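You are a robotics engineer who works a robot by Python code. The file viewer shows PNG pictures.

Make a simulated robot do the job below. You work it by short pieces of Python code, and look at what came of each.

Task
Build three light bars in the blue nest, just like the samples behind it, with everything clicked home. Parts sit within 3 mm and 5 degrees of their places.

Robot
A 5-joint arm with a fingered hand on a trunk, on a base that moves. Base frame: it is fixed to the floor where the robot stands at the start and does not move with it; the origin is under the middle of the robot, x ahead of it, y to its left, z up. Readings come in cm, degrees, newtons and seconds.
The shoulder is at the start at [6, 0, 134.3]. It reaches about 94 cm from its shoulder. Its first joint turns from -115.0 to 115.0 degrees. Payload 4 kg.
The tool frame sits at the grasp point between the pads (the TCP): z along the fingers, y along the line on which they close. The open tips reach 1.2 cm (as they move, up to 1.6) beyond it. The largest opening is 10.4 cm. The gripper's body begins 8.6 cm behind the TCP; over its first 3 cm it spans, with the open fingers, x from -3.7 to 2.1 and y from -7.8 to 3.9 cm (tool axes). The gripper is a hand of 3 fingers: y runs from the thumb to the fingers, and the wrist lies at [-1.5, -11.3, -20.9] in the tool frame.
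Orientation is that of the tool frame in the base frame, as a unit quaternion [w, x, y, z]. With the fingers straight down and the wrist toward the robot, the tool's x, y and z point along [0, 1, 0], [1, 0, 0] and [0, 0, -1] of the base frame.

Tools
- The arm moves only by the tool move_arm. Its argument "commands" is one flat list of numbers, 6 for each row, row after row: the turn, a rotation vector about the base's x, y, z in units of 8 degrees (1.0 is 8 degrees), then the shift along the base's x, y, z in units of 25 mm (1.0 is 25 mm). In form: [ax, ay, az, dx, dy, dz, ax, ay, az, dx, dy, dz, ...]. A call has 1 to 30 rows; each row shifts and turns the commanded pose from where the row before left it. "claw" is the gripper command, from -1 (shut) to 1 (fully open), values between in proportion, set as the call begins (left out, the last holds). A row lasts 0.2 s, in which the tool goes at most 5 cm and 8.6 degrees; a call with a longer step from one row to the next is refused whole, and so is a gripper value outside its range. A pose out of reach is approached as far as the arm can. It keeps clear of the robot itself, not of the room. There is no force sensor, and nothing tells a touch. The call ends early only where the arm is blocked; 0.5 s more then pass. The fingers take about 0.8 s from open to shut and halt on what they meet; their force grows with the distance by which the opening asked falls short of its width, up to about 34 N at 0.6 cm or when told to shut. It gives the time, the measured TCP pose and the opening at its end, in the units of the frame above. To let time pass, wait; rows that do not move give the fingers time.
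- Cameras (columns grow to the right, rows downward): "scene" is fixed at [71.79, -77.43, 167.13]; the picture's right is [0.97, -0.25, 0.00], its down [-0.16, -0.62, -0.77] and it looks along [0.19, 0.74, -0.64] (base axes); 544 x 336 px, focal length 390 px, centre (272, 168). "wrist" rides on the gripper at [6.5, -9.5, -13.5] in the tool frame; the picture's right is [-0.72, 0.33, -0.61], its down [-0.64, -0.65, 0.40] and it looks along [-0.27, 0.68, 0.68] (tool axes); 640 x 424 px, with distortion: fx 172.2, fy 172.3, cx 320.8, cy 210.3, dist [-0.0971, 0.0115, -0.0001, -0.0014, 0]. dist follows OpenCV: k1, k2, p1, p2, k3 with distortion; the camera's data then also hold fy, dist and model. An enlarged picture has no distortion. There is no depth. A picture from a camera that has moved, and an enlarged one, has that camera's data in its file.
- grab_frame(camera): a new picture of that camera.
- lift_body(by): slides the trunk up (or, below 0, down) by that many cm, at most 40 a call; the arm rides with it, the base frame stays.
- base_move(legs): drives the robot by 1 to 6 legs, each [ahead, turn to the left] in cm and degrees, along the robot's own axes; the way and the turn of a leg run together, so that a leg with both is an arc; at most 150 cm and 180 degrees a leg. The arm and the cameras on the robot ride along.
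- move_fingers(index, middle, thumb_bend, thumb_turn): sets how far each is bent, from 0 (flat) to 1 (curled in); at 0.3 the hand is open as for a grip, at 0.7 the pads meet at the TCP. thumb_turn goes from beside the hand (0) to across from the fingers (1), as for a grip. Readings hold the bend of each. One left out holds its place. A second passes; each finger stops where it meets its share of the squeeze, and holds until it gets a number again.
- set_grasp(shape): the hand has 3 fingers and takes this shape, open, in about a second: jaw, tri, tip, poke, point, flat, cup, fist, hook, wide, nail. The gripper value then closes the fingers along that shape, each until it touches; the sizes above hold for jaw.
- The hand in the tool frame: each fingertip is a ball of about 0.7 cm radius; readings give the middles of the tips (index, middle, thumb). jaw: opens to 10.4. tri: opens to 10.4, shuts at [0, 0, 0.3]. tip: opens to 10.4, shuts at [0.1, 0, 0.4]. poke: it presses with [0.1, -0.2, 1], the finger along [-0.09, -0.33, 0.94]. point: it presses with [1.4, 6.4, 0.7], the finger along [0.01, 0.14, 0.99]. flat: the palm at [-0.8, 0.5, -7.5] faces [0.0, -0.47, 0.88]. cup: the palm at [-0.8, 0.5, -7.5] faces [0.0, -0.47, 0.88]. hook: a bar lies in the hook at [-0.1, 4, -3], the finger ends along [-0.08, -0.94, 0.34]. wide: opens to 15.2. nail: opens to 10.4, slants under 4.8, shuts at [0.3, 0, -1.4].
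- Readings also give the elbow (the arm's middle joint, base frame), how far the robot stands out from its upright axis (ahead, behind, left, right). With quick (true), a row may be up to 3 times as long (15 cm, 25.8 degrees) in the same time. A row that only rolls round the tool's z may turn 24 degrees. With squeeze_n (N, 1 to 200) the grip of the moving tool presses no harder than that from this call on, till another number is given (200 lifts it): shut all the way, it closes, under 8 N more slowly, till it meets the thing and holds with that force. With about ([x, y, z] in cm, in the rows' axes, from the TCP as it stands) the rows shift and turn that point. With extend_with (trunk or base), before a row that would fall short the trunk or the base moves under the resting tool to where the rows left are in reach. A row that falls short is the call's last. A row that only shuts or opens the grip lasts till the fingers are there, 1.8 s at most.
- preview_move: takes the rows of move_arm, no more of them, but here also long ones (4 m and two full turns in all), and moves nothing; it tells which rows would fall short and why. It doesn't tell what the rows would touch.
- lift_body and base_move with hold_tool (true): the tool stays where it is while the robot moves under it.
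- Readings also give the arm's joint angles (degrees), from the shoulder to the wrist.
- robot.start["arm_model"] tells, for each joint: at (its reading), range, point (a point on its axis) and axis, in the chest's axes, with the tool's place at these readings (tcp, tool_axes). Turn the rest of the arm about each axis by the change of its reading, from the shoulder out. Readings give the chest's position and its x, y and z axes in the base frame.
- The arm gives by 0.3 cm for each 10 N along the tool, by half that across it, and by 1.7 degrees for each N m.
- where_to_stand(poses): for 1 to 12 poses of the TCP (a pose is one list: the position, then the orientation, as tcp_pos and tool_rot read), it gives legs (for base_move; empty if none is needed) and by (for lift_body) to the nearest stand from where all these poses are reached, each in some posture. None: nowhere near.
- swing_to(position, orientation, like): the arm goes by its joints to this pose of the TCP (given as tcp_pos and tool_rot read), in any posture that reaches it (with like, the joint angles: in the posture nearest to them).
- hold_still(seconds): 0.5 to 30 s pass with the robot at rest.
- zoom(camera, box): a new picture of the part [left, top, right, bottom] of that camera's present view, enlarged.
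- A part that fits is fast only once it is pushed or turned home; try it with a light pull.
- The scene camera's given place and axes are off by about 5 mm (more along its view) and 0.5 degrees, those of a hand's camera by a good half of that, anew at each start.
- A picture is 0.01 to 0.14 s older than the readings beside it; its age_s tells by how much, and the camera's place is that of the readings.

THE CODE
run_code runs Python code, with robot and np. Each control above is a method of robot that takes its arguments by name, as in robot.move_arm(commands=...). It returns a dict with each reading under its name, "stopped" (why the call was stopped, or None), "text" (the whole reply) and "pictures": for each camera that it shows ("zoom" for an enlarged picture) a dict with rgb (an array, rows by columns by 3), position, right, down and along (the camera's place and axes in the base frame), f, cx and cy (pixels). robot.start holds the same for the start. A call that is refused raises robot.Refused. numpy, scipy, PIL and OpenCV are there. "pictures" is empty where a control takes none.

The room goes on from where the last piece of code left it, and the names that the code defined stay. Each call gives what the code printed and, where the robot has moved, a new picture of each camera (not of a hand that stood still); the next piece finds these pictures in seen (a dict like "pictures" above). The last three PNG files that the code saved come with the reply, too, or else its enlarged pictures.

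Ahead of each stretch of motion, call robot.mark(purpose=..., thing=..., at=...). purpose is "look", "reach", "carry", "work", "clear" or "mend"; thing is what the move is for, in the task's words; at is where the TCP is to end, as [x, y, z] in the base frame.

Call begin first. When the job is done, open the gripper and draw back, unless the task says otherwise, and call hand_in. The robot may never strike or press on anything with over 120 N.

Request:
begin()

```text
The code runs in /workdir/runs/start0.
clock: 0.0
tcp_pos: [36.83, 24.7, 102.13]
tool_rot: [0.096, 0.449, 0.859, 0.227]
finger_gap: 10.36
shape: jaw
bend: [0.3, 0.3, 0.3, 0.97]
fingertips: [[0.55, 5.8, 0.26], [-1.14, 5.87, 0.47], [-0.04, -5.93, 0.14]]
joint angles: [-36.2, 58.5, 0.0, 146.3, 0.0, -90.4, 2.5]
elbow: [30.86, 18.32, 148.85]
trunk travel left (down, up): [-85.6, 13.4]
robot x, y, heading: [0.01, 0.12, 0.0]
stands out: [43.1, 28.6, 32.6, 32.6]
chest position: [-0.02, -0.03, 134.18]
chest axes: [[1.0, 0.0, 0.0], [0.0, 1.0, -0.0002], [0.0, 0.0002, 1.0]]
at 0 s; pictures: scene, wrist
```

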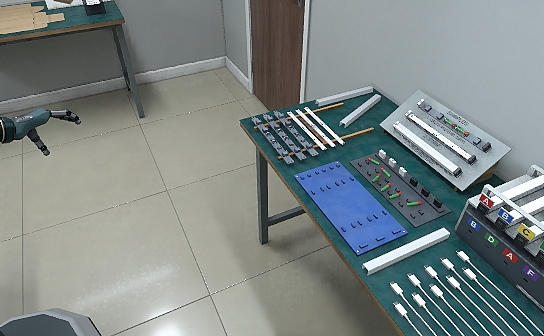

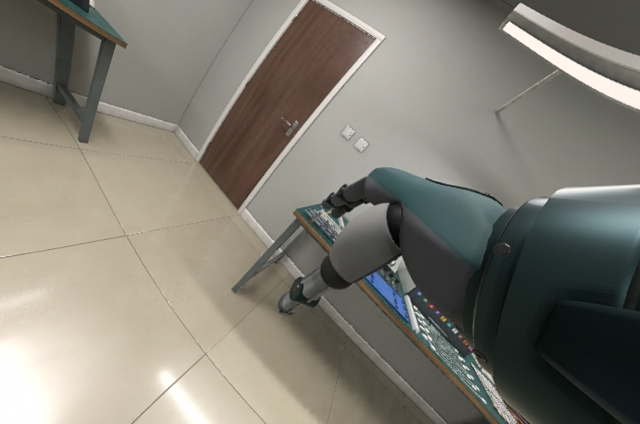

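```python
import json
from PIL import Image
print(robot.start.keys())
print(json.dumps(robot.start['arm_model'],default=str))
print({k:v for k,v in robot.start['pictures']['scene'].items() if k!='rgb'})
def zm(box,name,cam='scene'):
    r=robot.zoom(camera=cam,box=box)
    p=r['pictures']['zoom']
    Image.fromarray(p['rgb']).save(name)
    return p
z=zm([230,70,544,300],'a.png'); print({k:v for k,v in z.items() if k!='rgb'}, z['rgb'].shape)
z=zm([380,80,520,200],'b.png')
z=zm([235,80,385,180],'c.png')
```

```text
dict_keys(['stopped', 'text', 'clock', 'tcp_pos', 'tool_rot', 'finger_gap', 'shape', 'bend', 'fingertips', 'joint angles', 'elbow', 'trunk travel left (down, up)', 'robot x, y, heading', 'stands out', 'chest position', 'chest axes', 'pictures', 'arm_model'])
{"at": [-36.24, 58.52, 0.0, 146.33, 0.0, -90.45, 2.5], "range": [[-112.0, 112.0], [-18.0, 155.0], [0.0, 0.0], [2.0, 147.0], [0.0, 0.0], [-115.0, 115.0], [-172.0, 172.0]], "point": [[6.0, -0.02, -9.99], [6.0, -0.02, 0.01], [13.0, 5.11, 5.32], [30.91, 18.24, 14.55], [29.8, 17.43, 2.68], [21.63, 11.44, -19.21], [26.77, 15.21, -22.1]], "axis": [[0.0, 0.0002, -1.0], [-0.5912, 0.8065, 0.0001], [0.0, 0.0, 0.0], [-0.5912, 0.8065, 0.0001], [0.0, 0.0, 0.0], [-0.5912, 0.8065, 0.0001], [0.7345, 0.5385, -0.413]], "slides": [false, false, false, false, false, false, false], "tcp": [36.78, 24.61, -32.08], "tool_axes": [[-0.5761, 0.8164, 0.0399], [0.7285, 0.4907, 0.4781], [0.3707, 0.3045, -0.8774]]}
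{'position': array([ 71.79, -77.43, 167.13]), 'right': array([ 0.9672, -0.2539,  0.    ]), 'down': array([-0.1634, -0.6226, -0.7652]), 'along': array([ 0.1943,  0.7402, -0.6437]), 'f': 389.6, 'cx': 272.0, 'cy': 168.0, 'age_s': 0.038}
{'position': array([ 71.79, -77.43, 167.13]), 'right': array([ 0.9672, -0.2539,  0.    ]), 'down': array([-0.1634, -0.6226, -0.7652]), 'along': array([ 0.1943,  0.7402, -0.6437]), 'f': 569.2, 'cx': 146.6, 'cy': 143.2, 'age_s': 0.038} (336, 544, 3)
at 0 s; pictures: a.png, b.png, c.png
```

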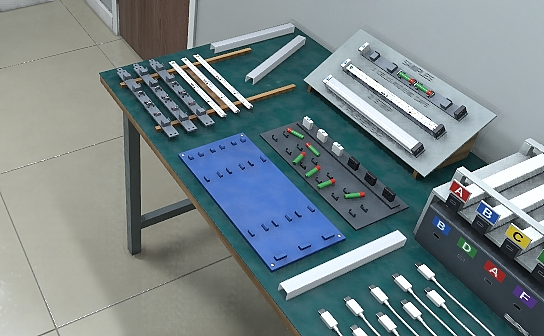

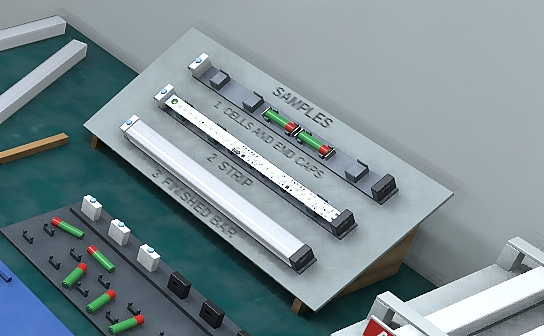

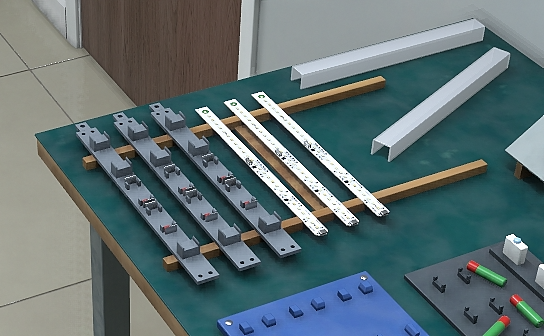

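```python
def zm(box,name,cam='scene',scale=2):
    r=robot.zoom(camera=cam,box=box)
    p=r['pictures']['zoom']
    im=Image.fromarray(p['rgb'])
    im=im.resize((im.width*scale,im.height*scale),Image.LANCZOS)
    im.save(name)
    return p
z=zm([405,92,495,158],'a.png')
z=zm([385,105,475,180],'b.png')
z=zm([350,145,455,230],'c.png')
```

```text
at 0 s; pictures: a.png, b.png, c.png
```

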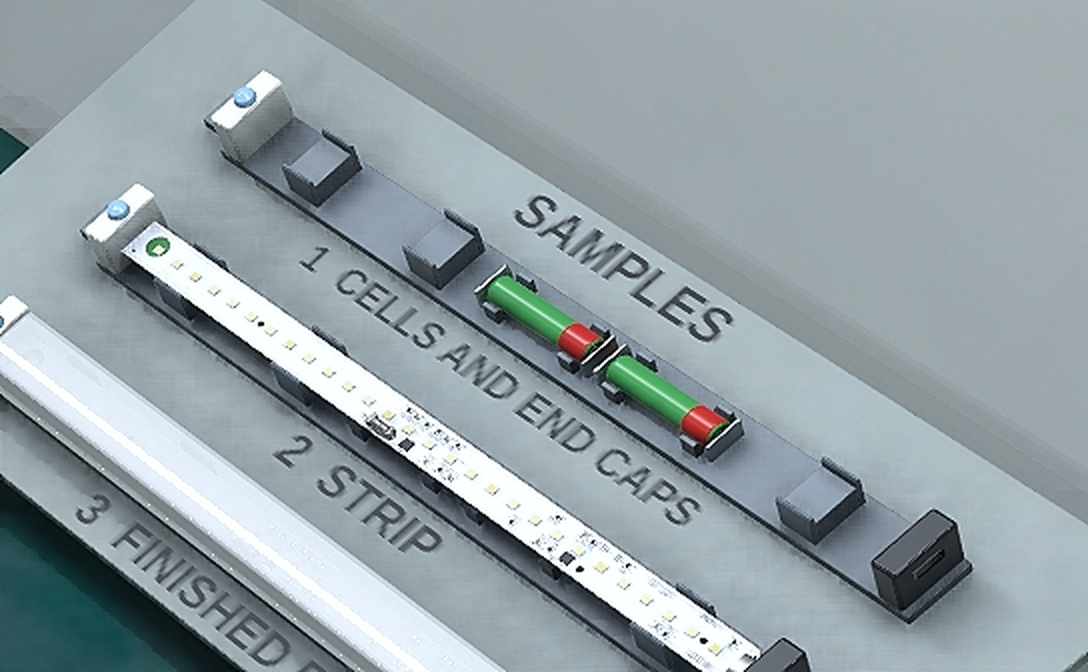

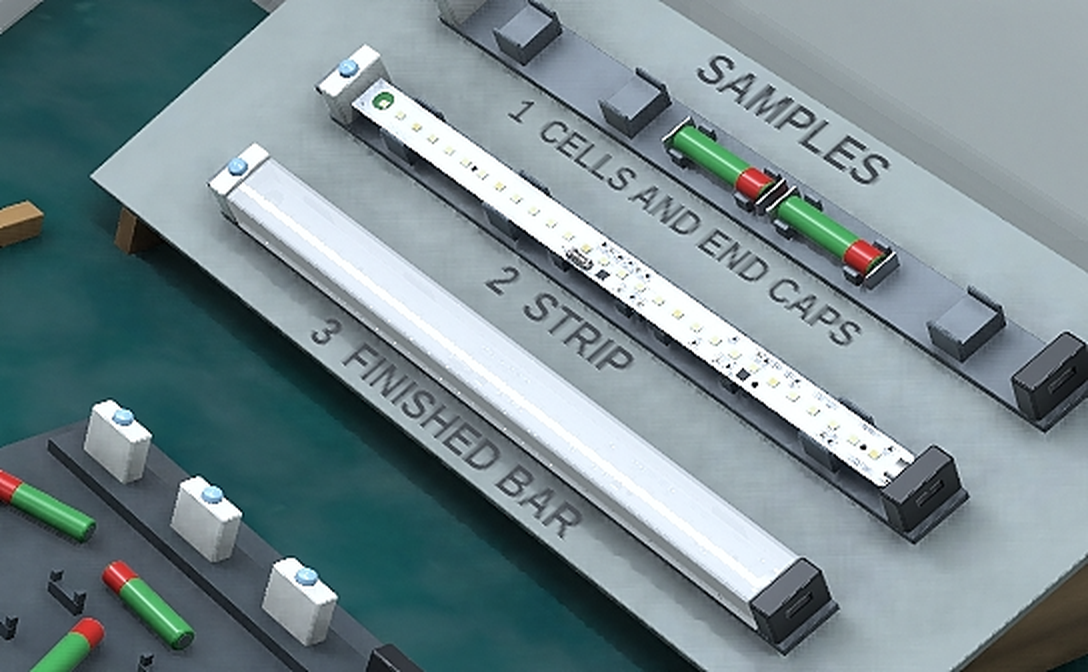

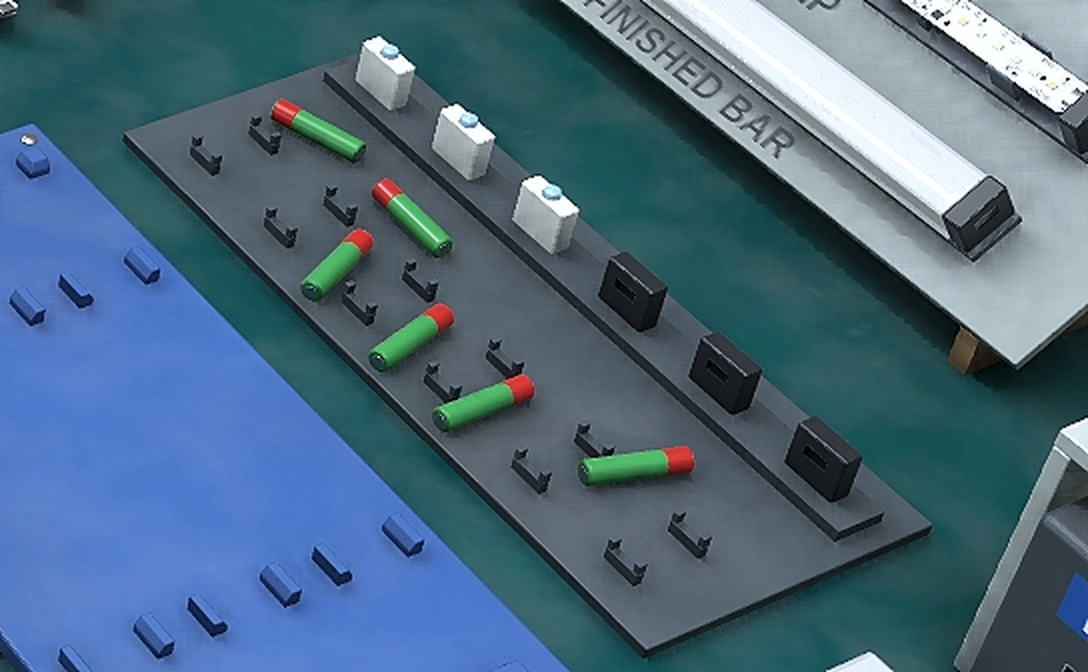

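```python
z=zm([245,105,335,168],'a.png')
z=zm([280,100,370,156],'b.png')
z=zm([285,155,415,260],'c.png')
```

```text
at 0 s; pictures: a.png, b.png, c.png
```

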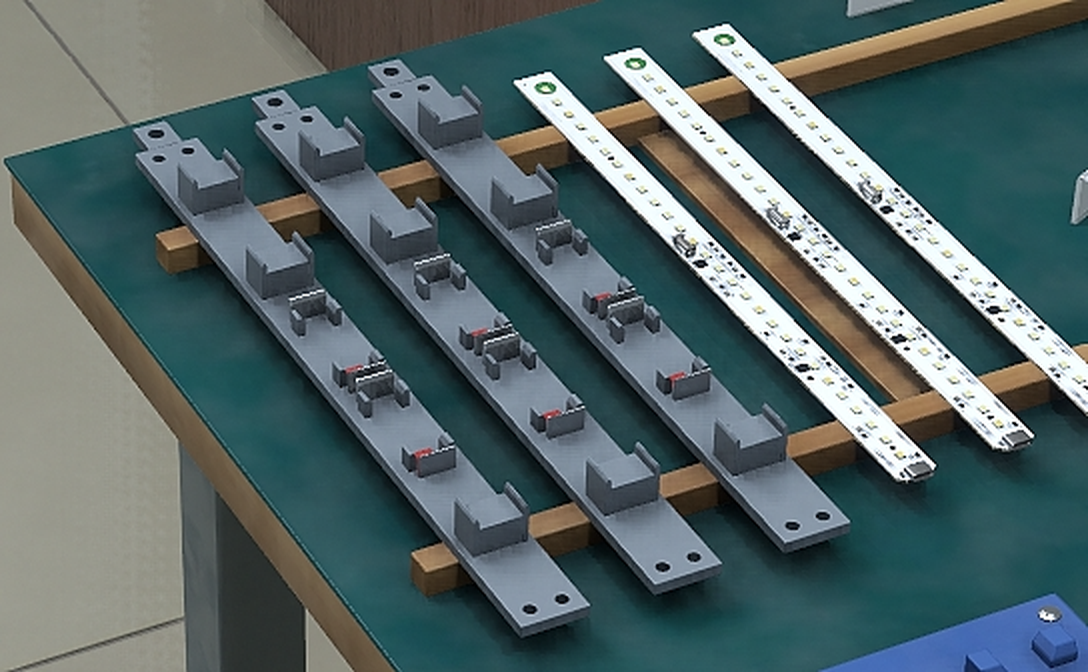

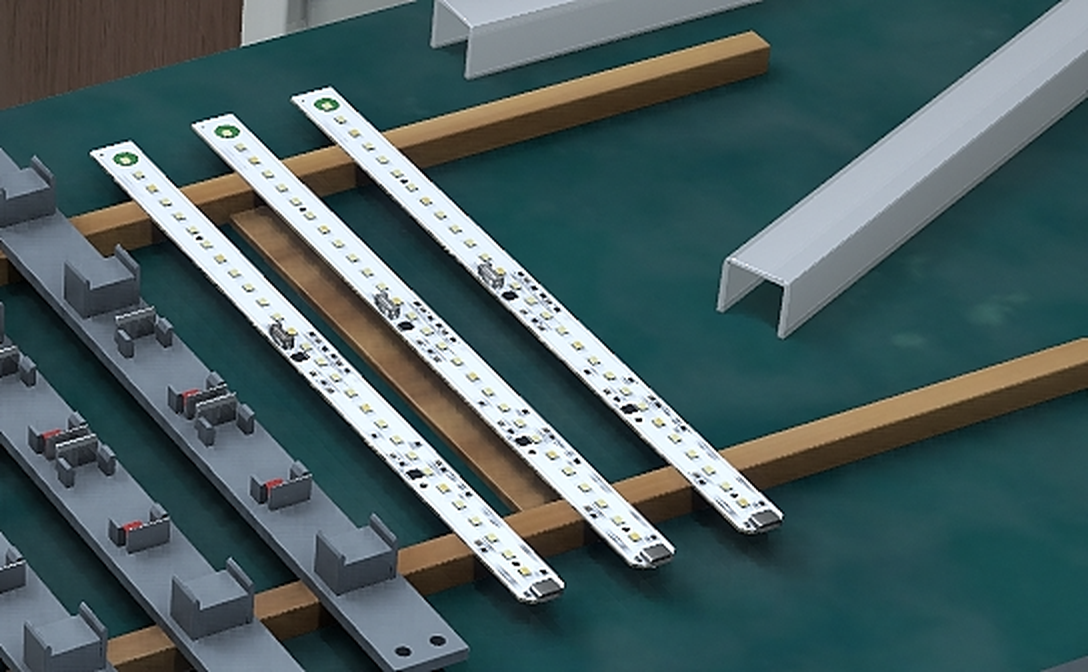

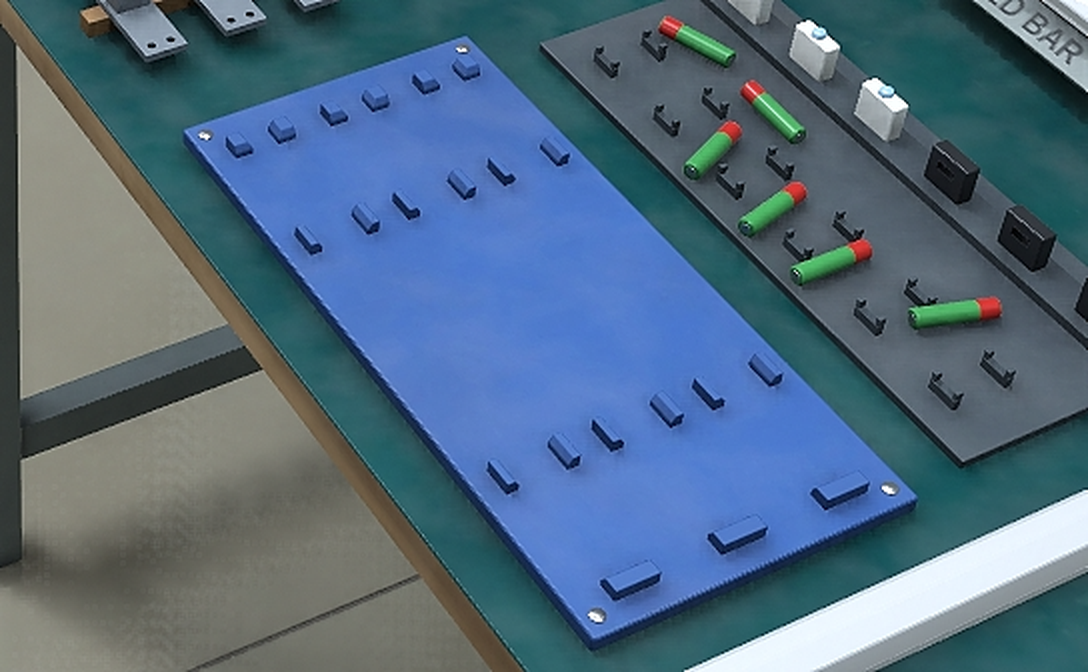

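```python
import time
print({k:v for k,v in robot.start['pictures']['wrist'].items() if k!='rgb'})
z=zm([0,100,91,156+6],'a.png')
zw1=zm([285,190,391,260],'b.png',cam='wrist'); print({k:v for k,v in zw1.items() if k!='rgb'})
zw2=zm([360,260,466,330+20],'c.png',cam='wrist'); print({k:v for k,v in zw2.items() if k!='rgb'})
```

```text
{'position': array([ 21.15,  21.03, 109.64]), 'right': array([ 0.4247, -0.6143,  0.6652]), 'down': array([ 0.0427, -0.7202, -0.6924]), 'along': array([ 0.9044,  0.3225, -0.2796]), 'f': 172.2, 'cx': 320.8, 'cy': 210.3, 'fy': 172.3, 'dist': array([-0.0971,  0.0115, -0.0001, -0.0014,  0.    ]), 'model': 'radial', 'age_s': 0.022}
{'position': array([ 21.15,  21.03, 109.64]), 'right': array([ 0.4247, -0.6143,  0.6652]), 'down': array([ 0.0427, -0.7202, -0.6924]), 'along': array([ 0.9044,  0.3225, -0.2796]), 'f': 1015.4, 'cx': 213.8, 'cy': 121.7, 'age_s': 0.022}
{'position': array([ 21.15,  21.03, 109.64]), 'right': array([ 0.4247, -0.6143,  0.6652]), 'down': array([ 0.0427, -0.7202, -0.6924]), 'along': array([ 0.9044,  0.3225, -0.2796]), 'f': 644.0, 'cx': -72.9, 'cy': -188.4, 'age_s': 0.022}
at 0 s; pictures: a.png, b.png, c.png
```

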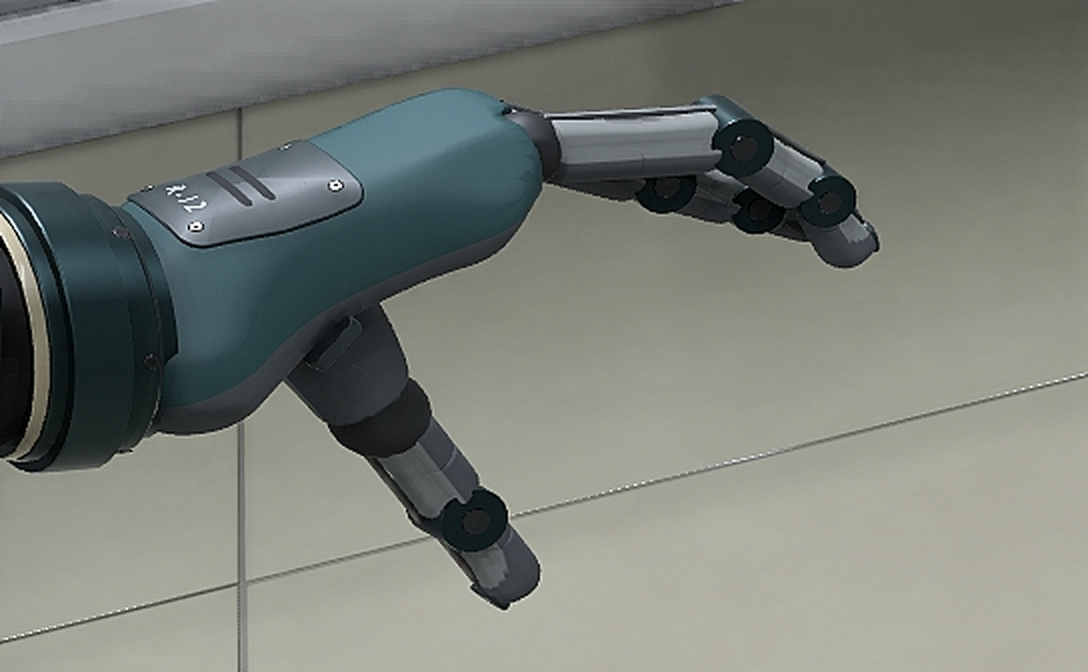

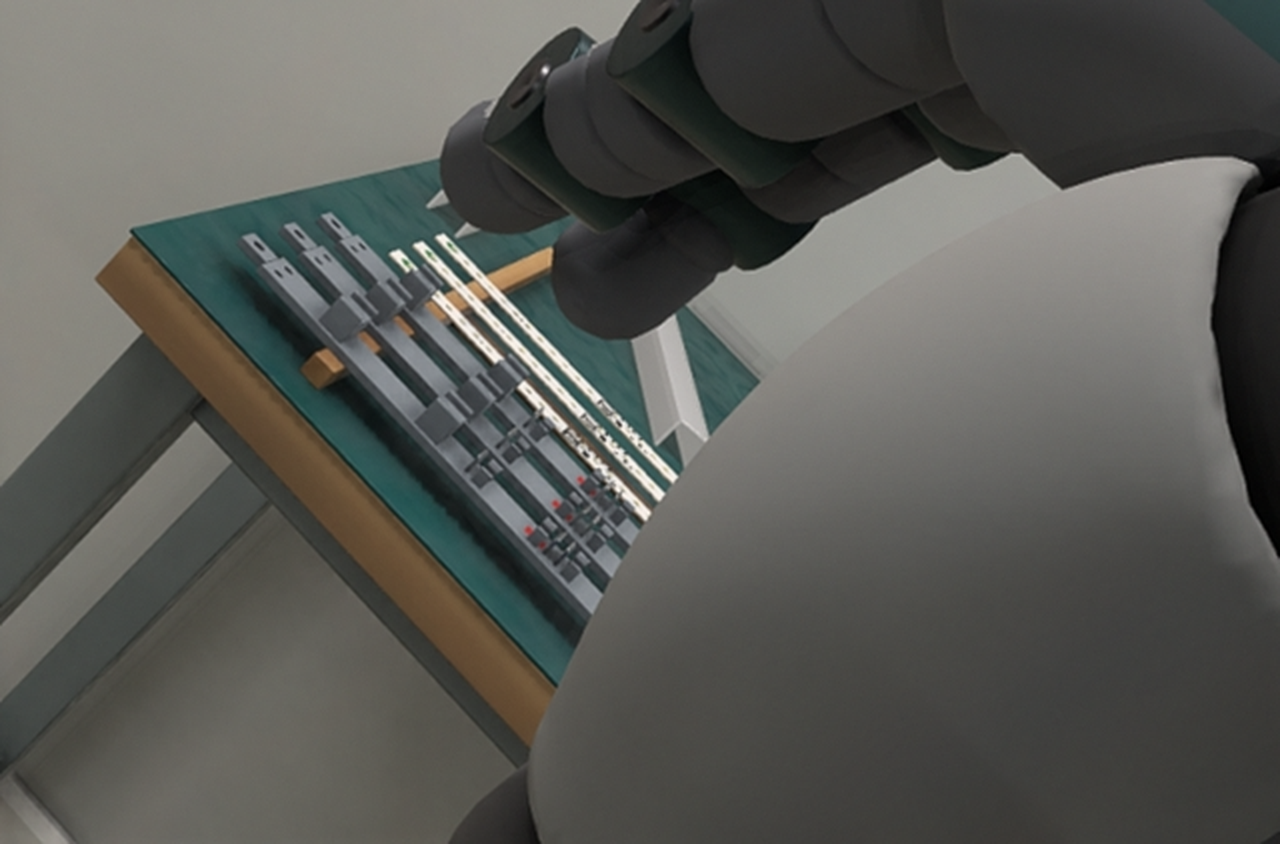

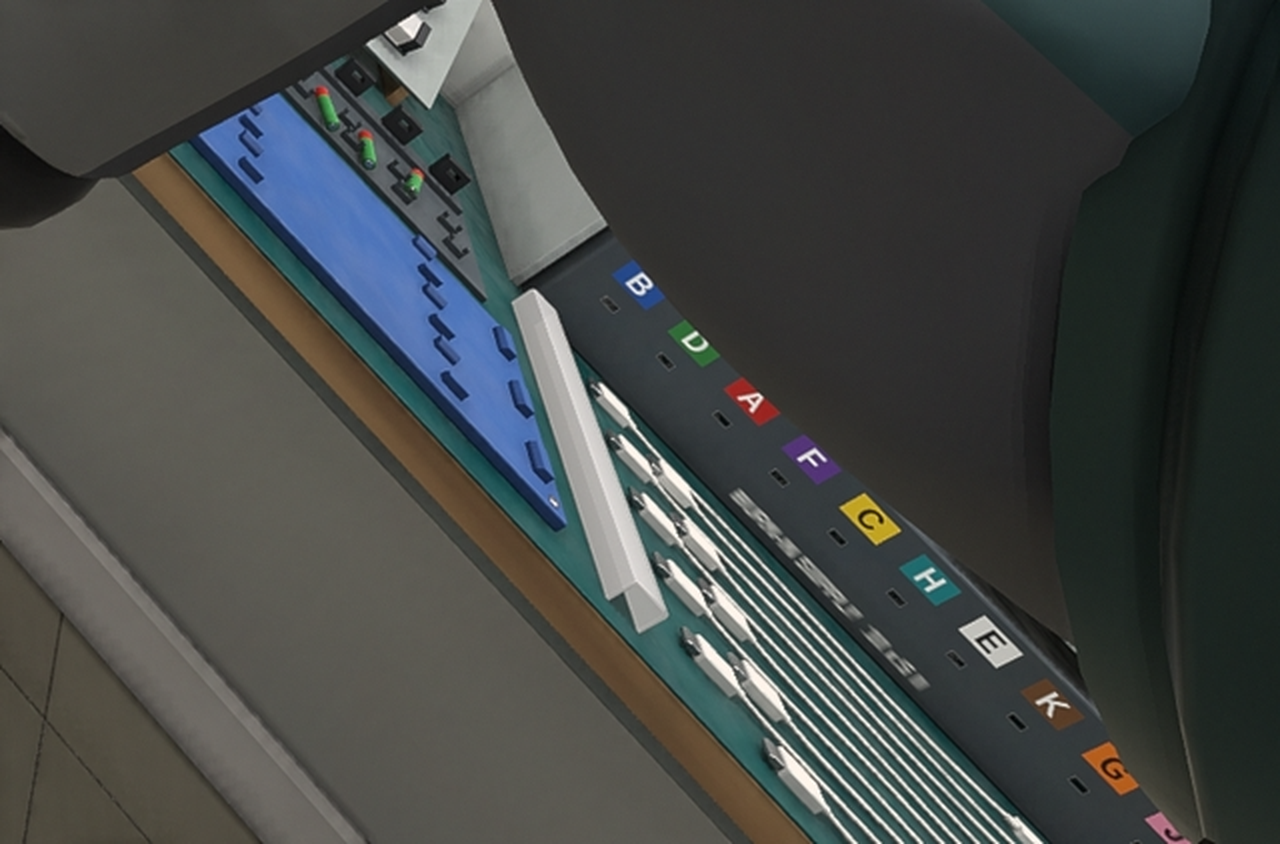

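```python
lib=r'''
import numpy as np, cv2
from PIL import Image, ImageDraw
from scipy.spatial.transform import Rotation as Rot
from scipy.optimize import least_squares
np.set_printoptions(precision=3,suppress=True,linewidth=160)
def unit(v):
    v=np.asarray(v,float); return v/np.linalg.norm(v)
def camR(p):
    R=np.array([p['right'],p['down'],p['along']],float).T
    U,S,Vt=np.linalg.svd(R); return U@Vt
def ray(p,u,v):
    f=p['f']; fy=p.get('fy',f)
    if 'dist' in p and p['dist'] is not None:
        K=np.array([[f,0,p['cx']],[0,fy,p['cy']],[0,0,1.]])
        xy=cv2.undistortPointsIter(np.array([[[u,v]]],float),K,np.array(p['dist'],float),None,None,(3,100,1e-9))[0,0]
    else: xy=[(u-p['cx'])/f,(v-p['cy'])/fy]
    return np.array(p['position'],float),unit(camR(p)@np.array([xy[0],xy[1],1.]))
def proj(p,X):
    X=np.asarray(X,float); c=(X-np.array(p['position']))@camR(p)
    x=c[...,0]/c[...,2]; y=c[...,1]/c[...,2]
    if 'dist' in p and p['dist'] is not None:
        k1,k2,p1,p2,k3=p['dist']; r2=x*x+y*y; k=1+k1*r2+k2*r2*r2+k3*r2**3
        x,y=x*k+2*p1*x*y+p2*(r2+2*x*x), y*k+p1*(r2+2*y*y)+2*p2*x*y
    return np.stack([x*p['f']+p['cx'],y*p.get('fy',p['f'])+p['cy']],-1)
def onz(p,u,v,z):
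    o,d=ray(p,u,v); return o+d*(z-o[2])/d[2]
def tri(rays):
    A=np.zeros((3,3)); b=np.zeros(3)
    for o,d in rays:
        M=np.eye(3)-np.outer(d,d); A+=M; b+=M@o
    X=np.linalg.solve(A,b)
    return X,[round(float(np.linalg.norm(np.cross(X-o,d))),3) for o,d in rays]
def q2R(q): return Rot.from_quat([q[1],q[2],q[3],q[0]]).as_matrix()
def R2q(R):
    x,y,z,w=Rot.from_matrix(R).as_quat(); return [float(w),float(x),float(y),float(z)]
def Rz(a): return Rot.from_euler('z',a,degrees=True).as_matrix()
def Rax(ax,a): return Rot.from_rotvec(unit(ax)*np.radians(a)).as_matrix()
'''
open('lib.py','w').write(lib); exec(lib)
s1=zm([245,105,335,168],'/tmp/a.png'); s3=zm([285,155,415,260],'/tmp/c.png')
print(tri([ray(s1,5/2,160/2),ray(zw1,132/2,229/2)]))
print(tri([ray(s1,156/2,133/2),ray(zw1,259/2,246/2)]))
print(tri([ray(s1,390/2,72/2),ray(zw1,336/2,224/2)]))
print(tri([ray(s3,596/2,616/2),ray(zw2,554/2,503/2)]))
```

```text
(array([93.217, 56.978, 78.348]), [0.56, 0.56])
(array([98.715, 54.553, 80.18 ]), [0.567, 0.567])
(array([108.525,  56.553,  80.186]), [0.534, 0.534])
(array([112.05 , -17.947,  79.403]), [0.385, 0.385])
at 0 s; pictures: a.png, c.png
```

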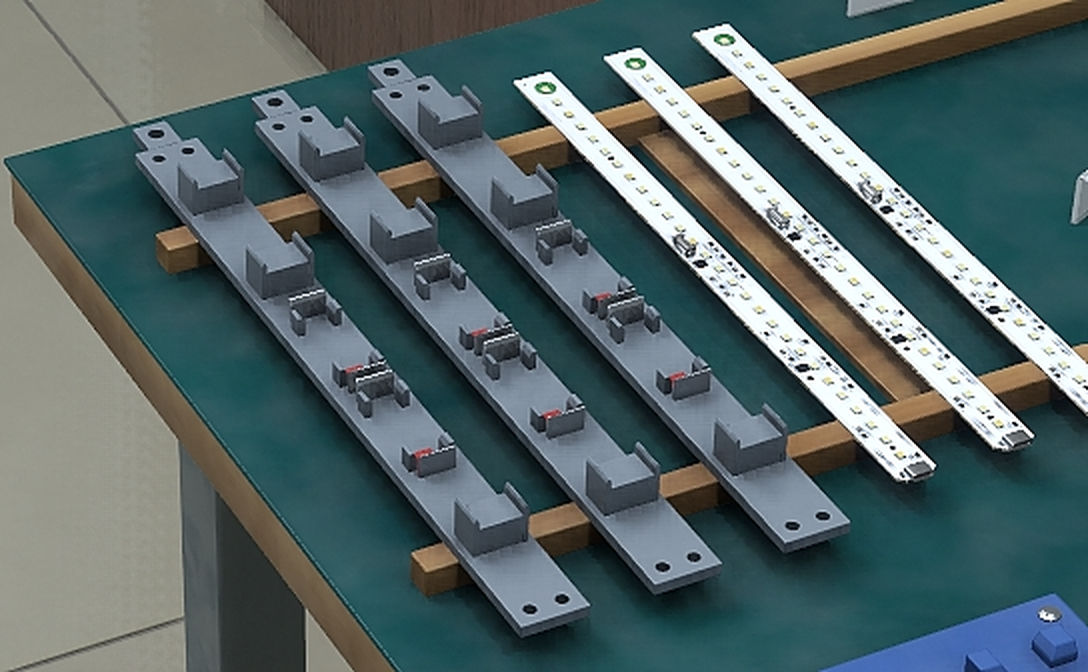

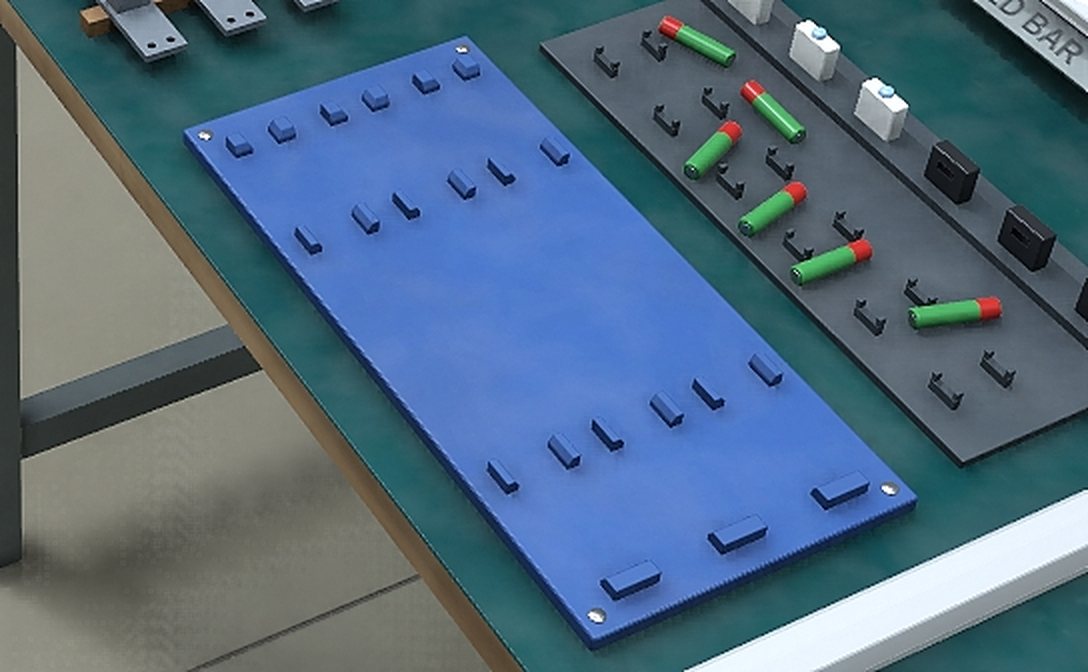

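```python
lib2=r'''
def zraw(box,cam='scene'):
    return robot.zoom(camera=cam,box=[float(b) for b in box])['pictures']['zoom']
def mosaic(box,cam='scene'):
    # 6x mosaic of the scene camera
    l,t,r,b=box; W=544/6; H=336/6
    g=robot.grab_frame(camera=cam)['pictures'][cam]
    out=dict((k,v) for k,v in g.items() if k!='rgb')
    out['f']=g['f']*6; out['cx']=(g['cx']-l)*6; out['cy']=(g['cy']-t)*6
    img=np.zeros((int((b-t)*6),int((r-l)*6),3),np.uint8)
    ys=np.arange(t,b,H-2); xs=np.arange(l,r,W-2)
    for y in ys:
        for x in xs:
            x=min(x,544-W); y=min(y,336-H)
            z=zraw([x,y,x+W,y+H]); s=out['f']/z['f']
            M=np.array([[s,0,out['cx']-s*z['cx']],[0,s,out['cy']-s*z['cy']]])
            w=cv2.warpAffine(z['rgb'],M,(img.shape[1],img.shape[0]),flags=cv2.INTER_CUBIC)
            m=np.zeros(z['rgb'].shape[:2],np.uint8); m[2:-2,2:-2]=1
            m=cv2.warpAffine(m,M,(img.shape[1],img.shape[0]),flags=cv2.INTER_NEAREST)>0
            img[m]=w[m]
    out['rgb']=img
    return out
def ortho(p,xr,yr,z,ppc=10,grid=5,name=None,marks=()):
    # top view: x up, y to the left
    xs=np.arange(xr[1],xr[0],-1/ppc); ys=np.arange(yr[1],yr[0],-1/ppc)
    Y,X=np.meshgrid(ys,xs); P=np.stack([X,Y,np.full_like(X,z)],-1)
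    uv=proj(p,P).astype(np.float32)
    im=Image.fromarray(cv2.remap(p['rgb'],uv[...,0],uv[...,1],cv2.INTER_CUBIC))
    d=ImageDraw.Draw(im,'RGBA')
    if grid:
        for x in np.arange(np.ceil(xr[0]/grid)*grid,xr[1],grid):
            v=(xr[1]-x)*ppc; d.line([0,v,im.width,v],fill=(255,255,0,60)); d.text((2,v),'%g'%x,fill=(255,255,0,255))
        for y in np.arange(np.ceil(yr[0]/grid)*grid,yr[1],grid):
            u=(yr[1]-y)*ppc; d.line([u,0,u,im.height],fill=(255,255,0,60)); d.text((u+1,2),'%g'%y,fill=(255,255,0,255))
    for m in marks:
        u=(yr[1]-m[1])*ppc; v=(xr[1]-m[0])*ppc
        d.line([u-5,v,u+5,v],fill=(255,0,255,255)); d.line([u,v-5,u,v+5],fill=(255,0,255,255))
    if name: im.save(name)
    return im
'''
open('lib2.py','w').write(lib2); exec(lib2)
t0=time.time()
M0=mosaic([232,80,544,336]); print(time.time()-t0, M0['rgb'].shape)
ortho(M0,[85,170],[-60,75],78.5,ppc=11,name='a.png')
Image.fromarray(M0['rgb']).save('b.png')
```

```text
8.4287269115448 (1536, 1872, 3)
at 0 s; pictures: a.png, b.png
```

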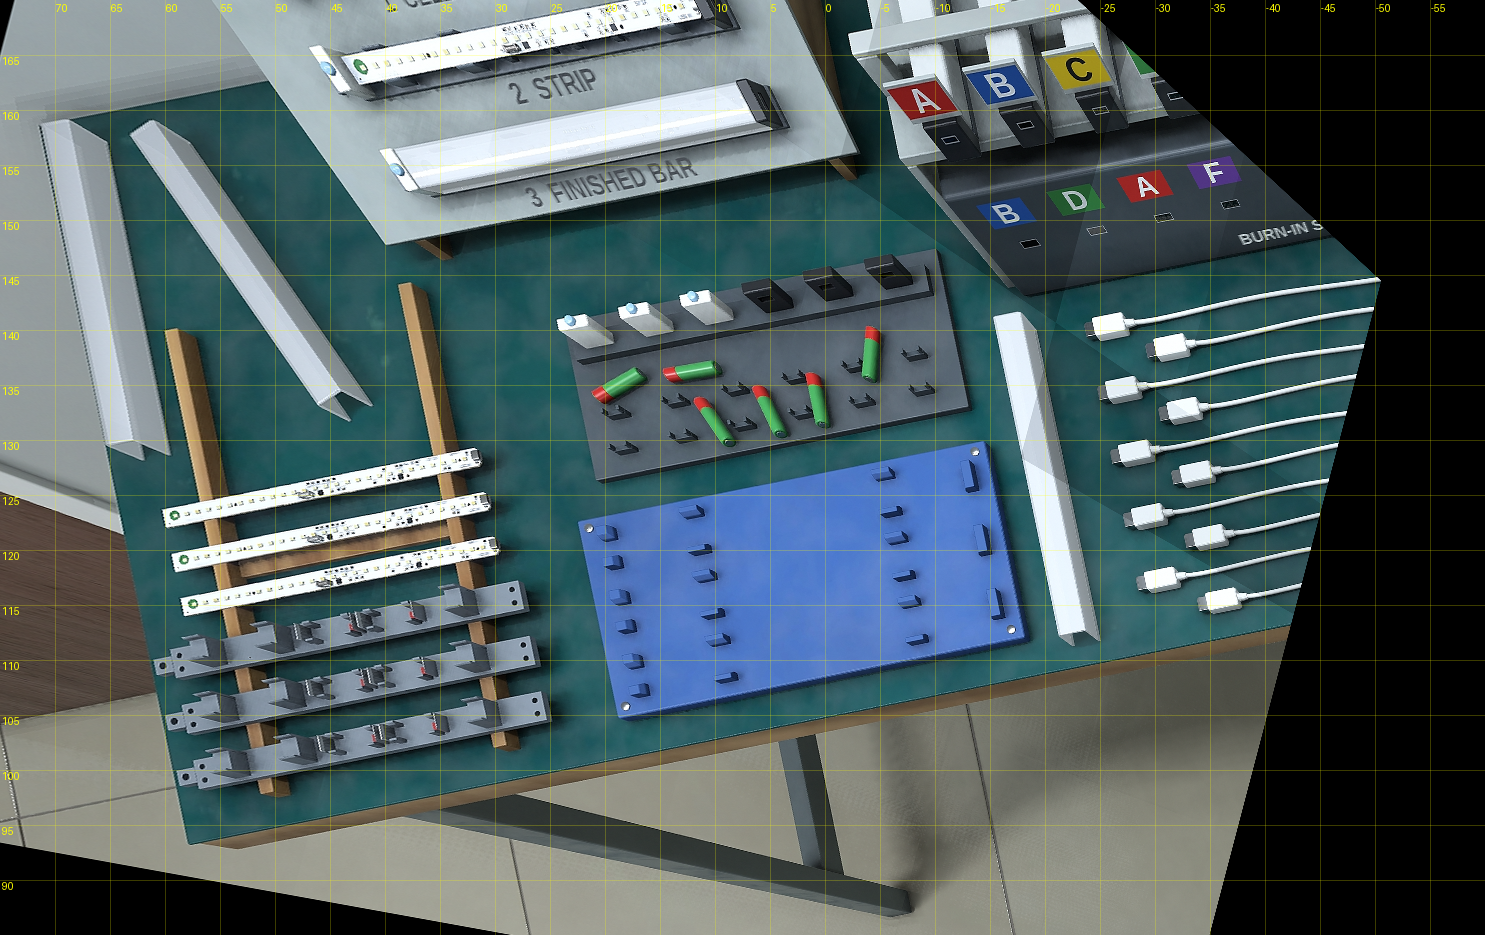

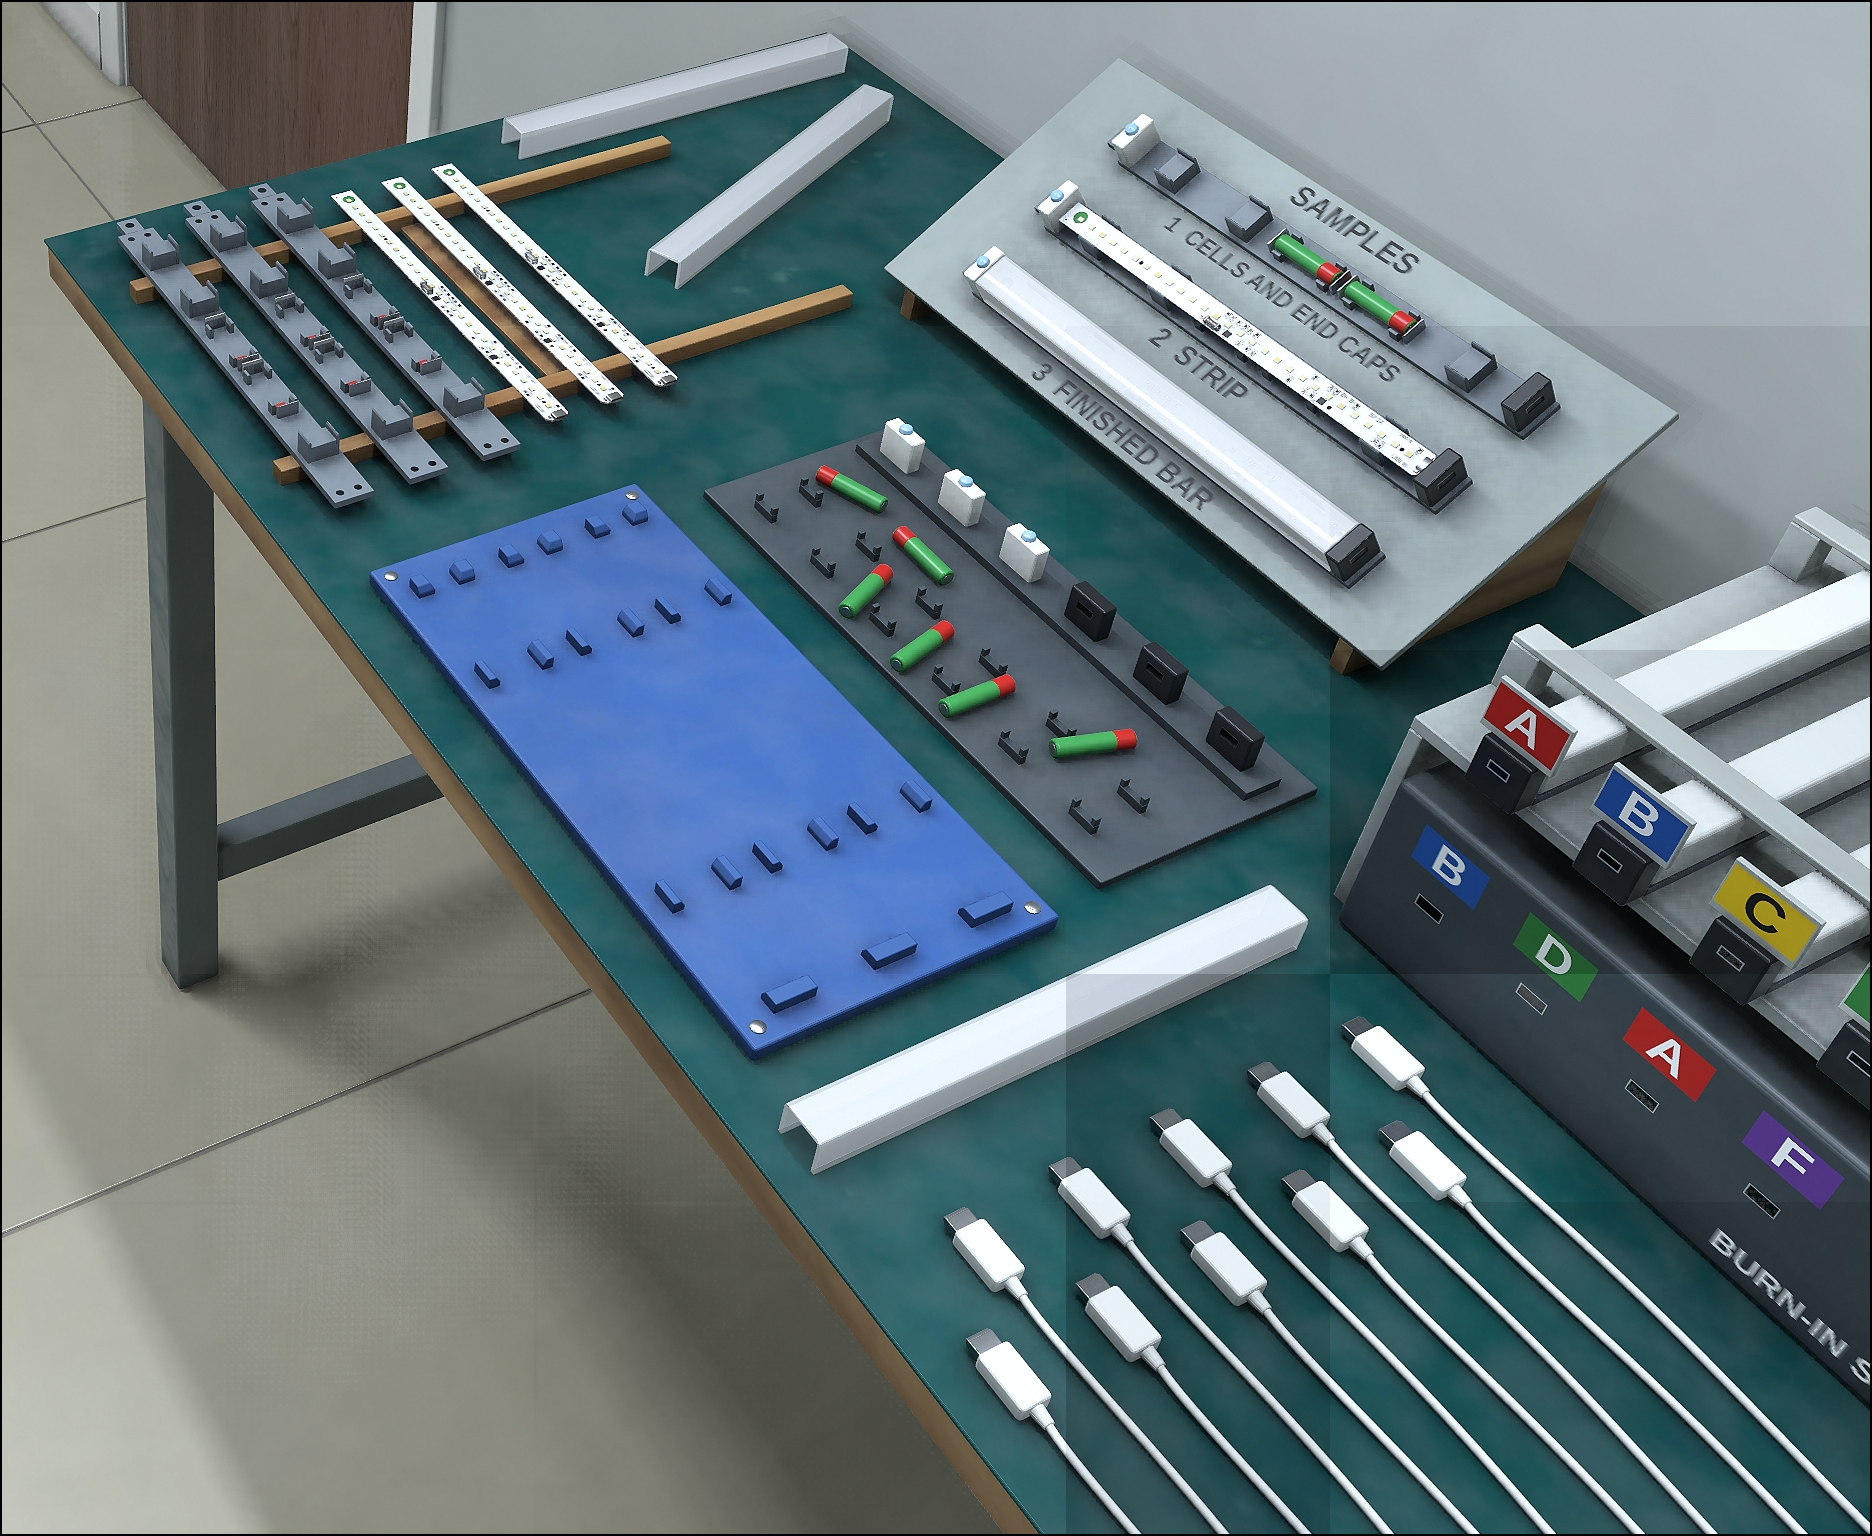

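```python
lib3=r'''
AM=robot.start['arm_model']
Q0=np.array(AM['at'])[[0,1,3,5,6]]
JP=np.array(AM['point'],float)[[0,1,3,5,6]]; JA=np.array([unit(a) for a in np.array(AM['axis'],float)[[0,1,3,5,6]]])
QR=np.array(AM['range'],float)[[0,1,3,5,6]]
T0p=np.array(AM['tcp'],float); _R=np.array(AM['tool_axes'],float).T; _U,_S,_V=np.linalg.svd(_R); T0R=_U@_V
def fk_chest(q,pts=False):
    R=np.eye(3); t=np.zeros(3); P=[]
    for i in range(5):
        P.append(R@JP[i]+t)
        Ri=Rax(JA[i],q[i]-Q0[i]); ti=JP[i]-Ri@JP[i]
        t=R@ti+t; R=R@Ri
    if pts: return R@T0p+t,R@T0R,np.array(P)
    return R@T0p+t,R@T0R
A_T=T0R.T@JA[4]          # roll axis in the tool frame
W_T=T0R.T@(JP[3]-T0p)    # wrist point in the tool frame
'''
open('lib3.py','w').write(lib3); exec(lib3)
print(A_T,W_T,T0R.T@(JP[4]-T0p))
for q in ([0,0,2,0,0],[0,90,2,0,0],[0,60,60,23,0]):
    p,R,P=fk_chest(q,True); print(q,p,R.T,P[2:4])
z=zm([0,250,140,336],'a.png',scale=1)
g=robot.grab_frame(camera='scene')['pictures']['scene']
Image.fromarray(g['rgb']).resize((1088,672),Image.LANCZOS).save('b.png')
# nest screws and corners in the mosaic
for n,uv in dict(s1=(390.5,576),s2=(631.5,495.5),s3=(1032,908),s4=(757.5,1027)).items(): print(n,onz(M0,*uv,79.4))
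```

```text
[-0.     0.602  0.799] [ -1.51  -11.346 -20.919] [ -1.509  -7.133 -15.33 ]
[0, 0, 2, 0, 0] [11.578  1.478 92.918] [[-0.     1.     0.   ]
 [-0.777 -0.     0.629]
 [ 0.629 -0.     0.777]] [[ 9.734 -0.024 33.943]
 [ 7.23  -0.03  69.521]]
[0, 90, 2, 0, 0] [98.909  1.497 -5.566] [[-0.     1.     0.   ]
 [ 0.629 -0.     0.777]
 [ 0.777  0.    -0.629]] [[39.934 -0.017 -3.723]
 [75.512 -0.016 -1.219]]
[0, 60, 60, 23, 0] [ 81.189   1.498 -21.668] [[-0.  1.  0.]
 [ 1.  0. -0.]
 [-0.  0. -1.]] [[37.254 -0.019 13.744]
 [69.843 -0.017 -0.749]]
s1 [105.478  17.169  79.4  ]
s2 [121.479  20.451  79.4  ]
s3 [128.377 -14.274  79.4  ]
s4 [112.395 -17.528  79.4  ]
at 0 s; pictures: a.png, b.png
```

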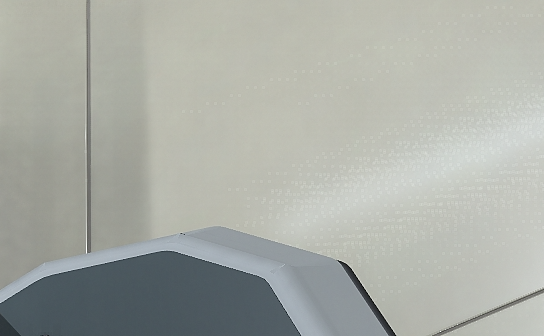

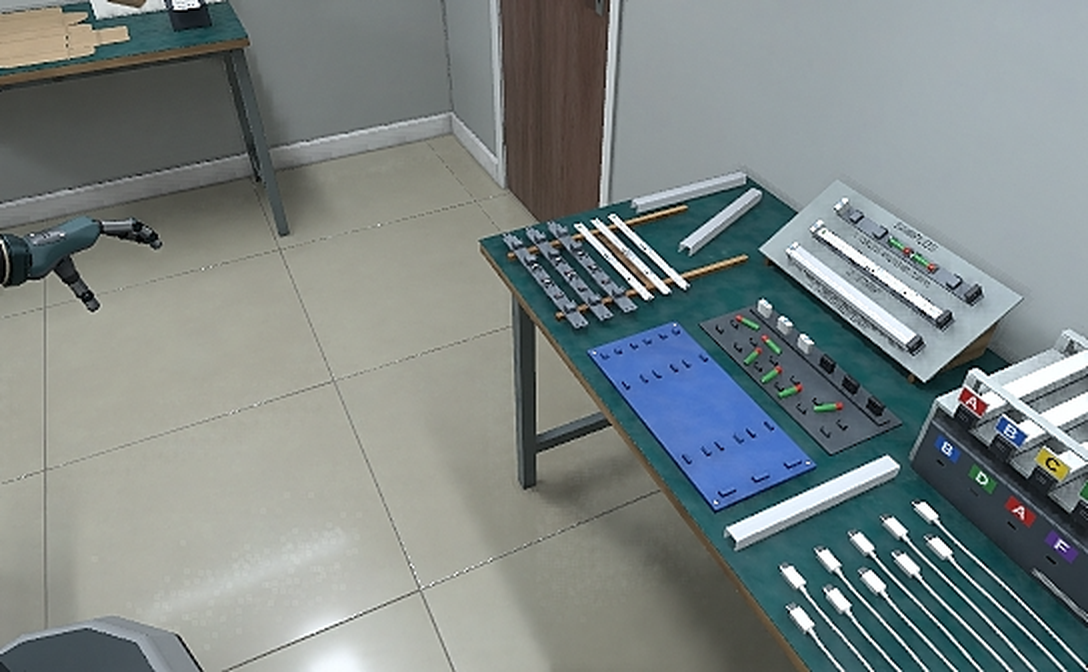

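```python
lib4=r'''
BA=11.27; BO=np.array([116.93,1.45,0.]); BR=Rz(BA)
def w2b(p): return (np.asarray(p,float)-BO)@BR
def b2w(p): return np.asarray(p,float)@BR.T+BO
def camb(p):
    q=dict(p); q['position']=w2b(p['position'])
    for k in ('right','down','along'): q[k]=BR.T@np.array(p[k],float)
    return q
def crop(p,box,s,name=None,marks=(),grid=0):
    l,t,r,b=[int(round(x)) for x in box]
    im=Image.fromarray(p['rgb']).crop((l,t,r,b)).resize((int((r-l)*s),int((b-t)*s)),Image.BICUBIC)
    q=dict(p); q['rgb']=np.array(im); q['f']=p['f']*s
    if 'fy' in p: q['fy']=p['fy']*s
    q['cx']=(p['cx']-l+.5)*s-.5; q['cy']=(p['cy']-t+.5)*s-.5
    if name: show(q,name,marks)
    return q
def show(p,name,marks=(),lines=(),scale=1,col=(255,0,255)):
    im=Image.fromarray(p['rgb'])
    if scale!=1: im=im.resize((int(im.width*scale),int(im.height*scale)),Image.BICUBIC)
    d=ImageDraw.Draw(im)
    for m in marks:
        u,v=(proj(p,m)+.5)*scale-.5
        d.line([u-4,v,u+4,v],fill=col); d.line([u,v-4,u,v+4],fill=col)
    for L in lines:
        uv=(proj(p,np.array(L))+.5)*scale-.5; d.line([tuple(x) for x in uv],fill=col)
    if name: im.save(name)
    return im
'''
open('lib4.py','w').write(lib4); exec(lib4)
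B0=camb(M0); print(B0['position'])
ortho(B0,[-15,58],[-30,66],78.5,ppc=15,name='a.png')
```

```text
[-59.685 -68.537 167.13 ]
at 0 s; pictures: a.png
```

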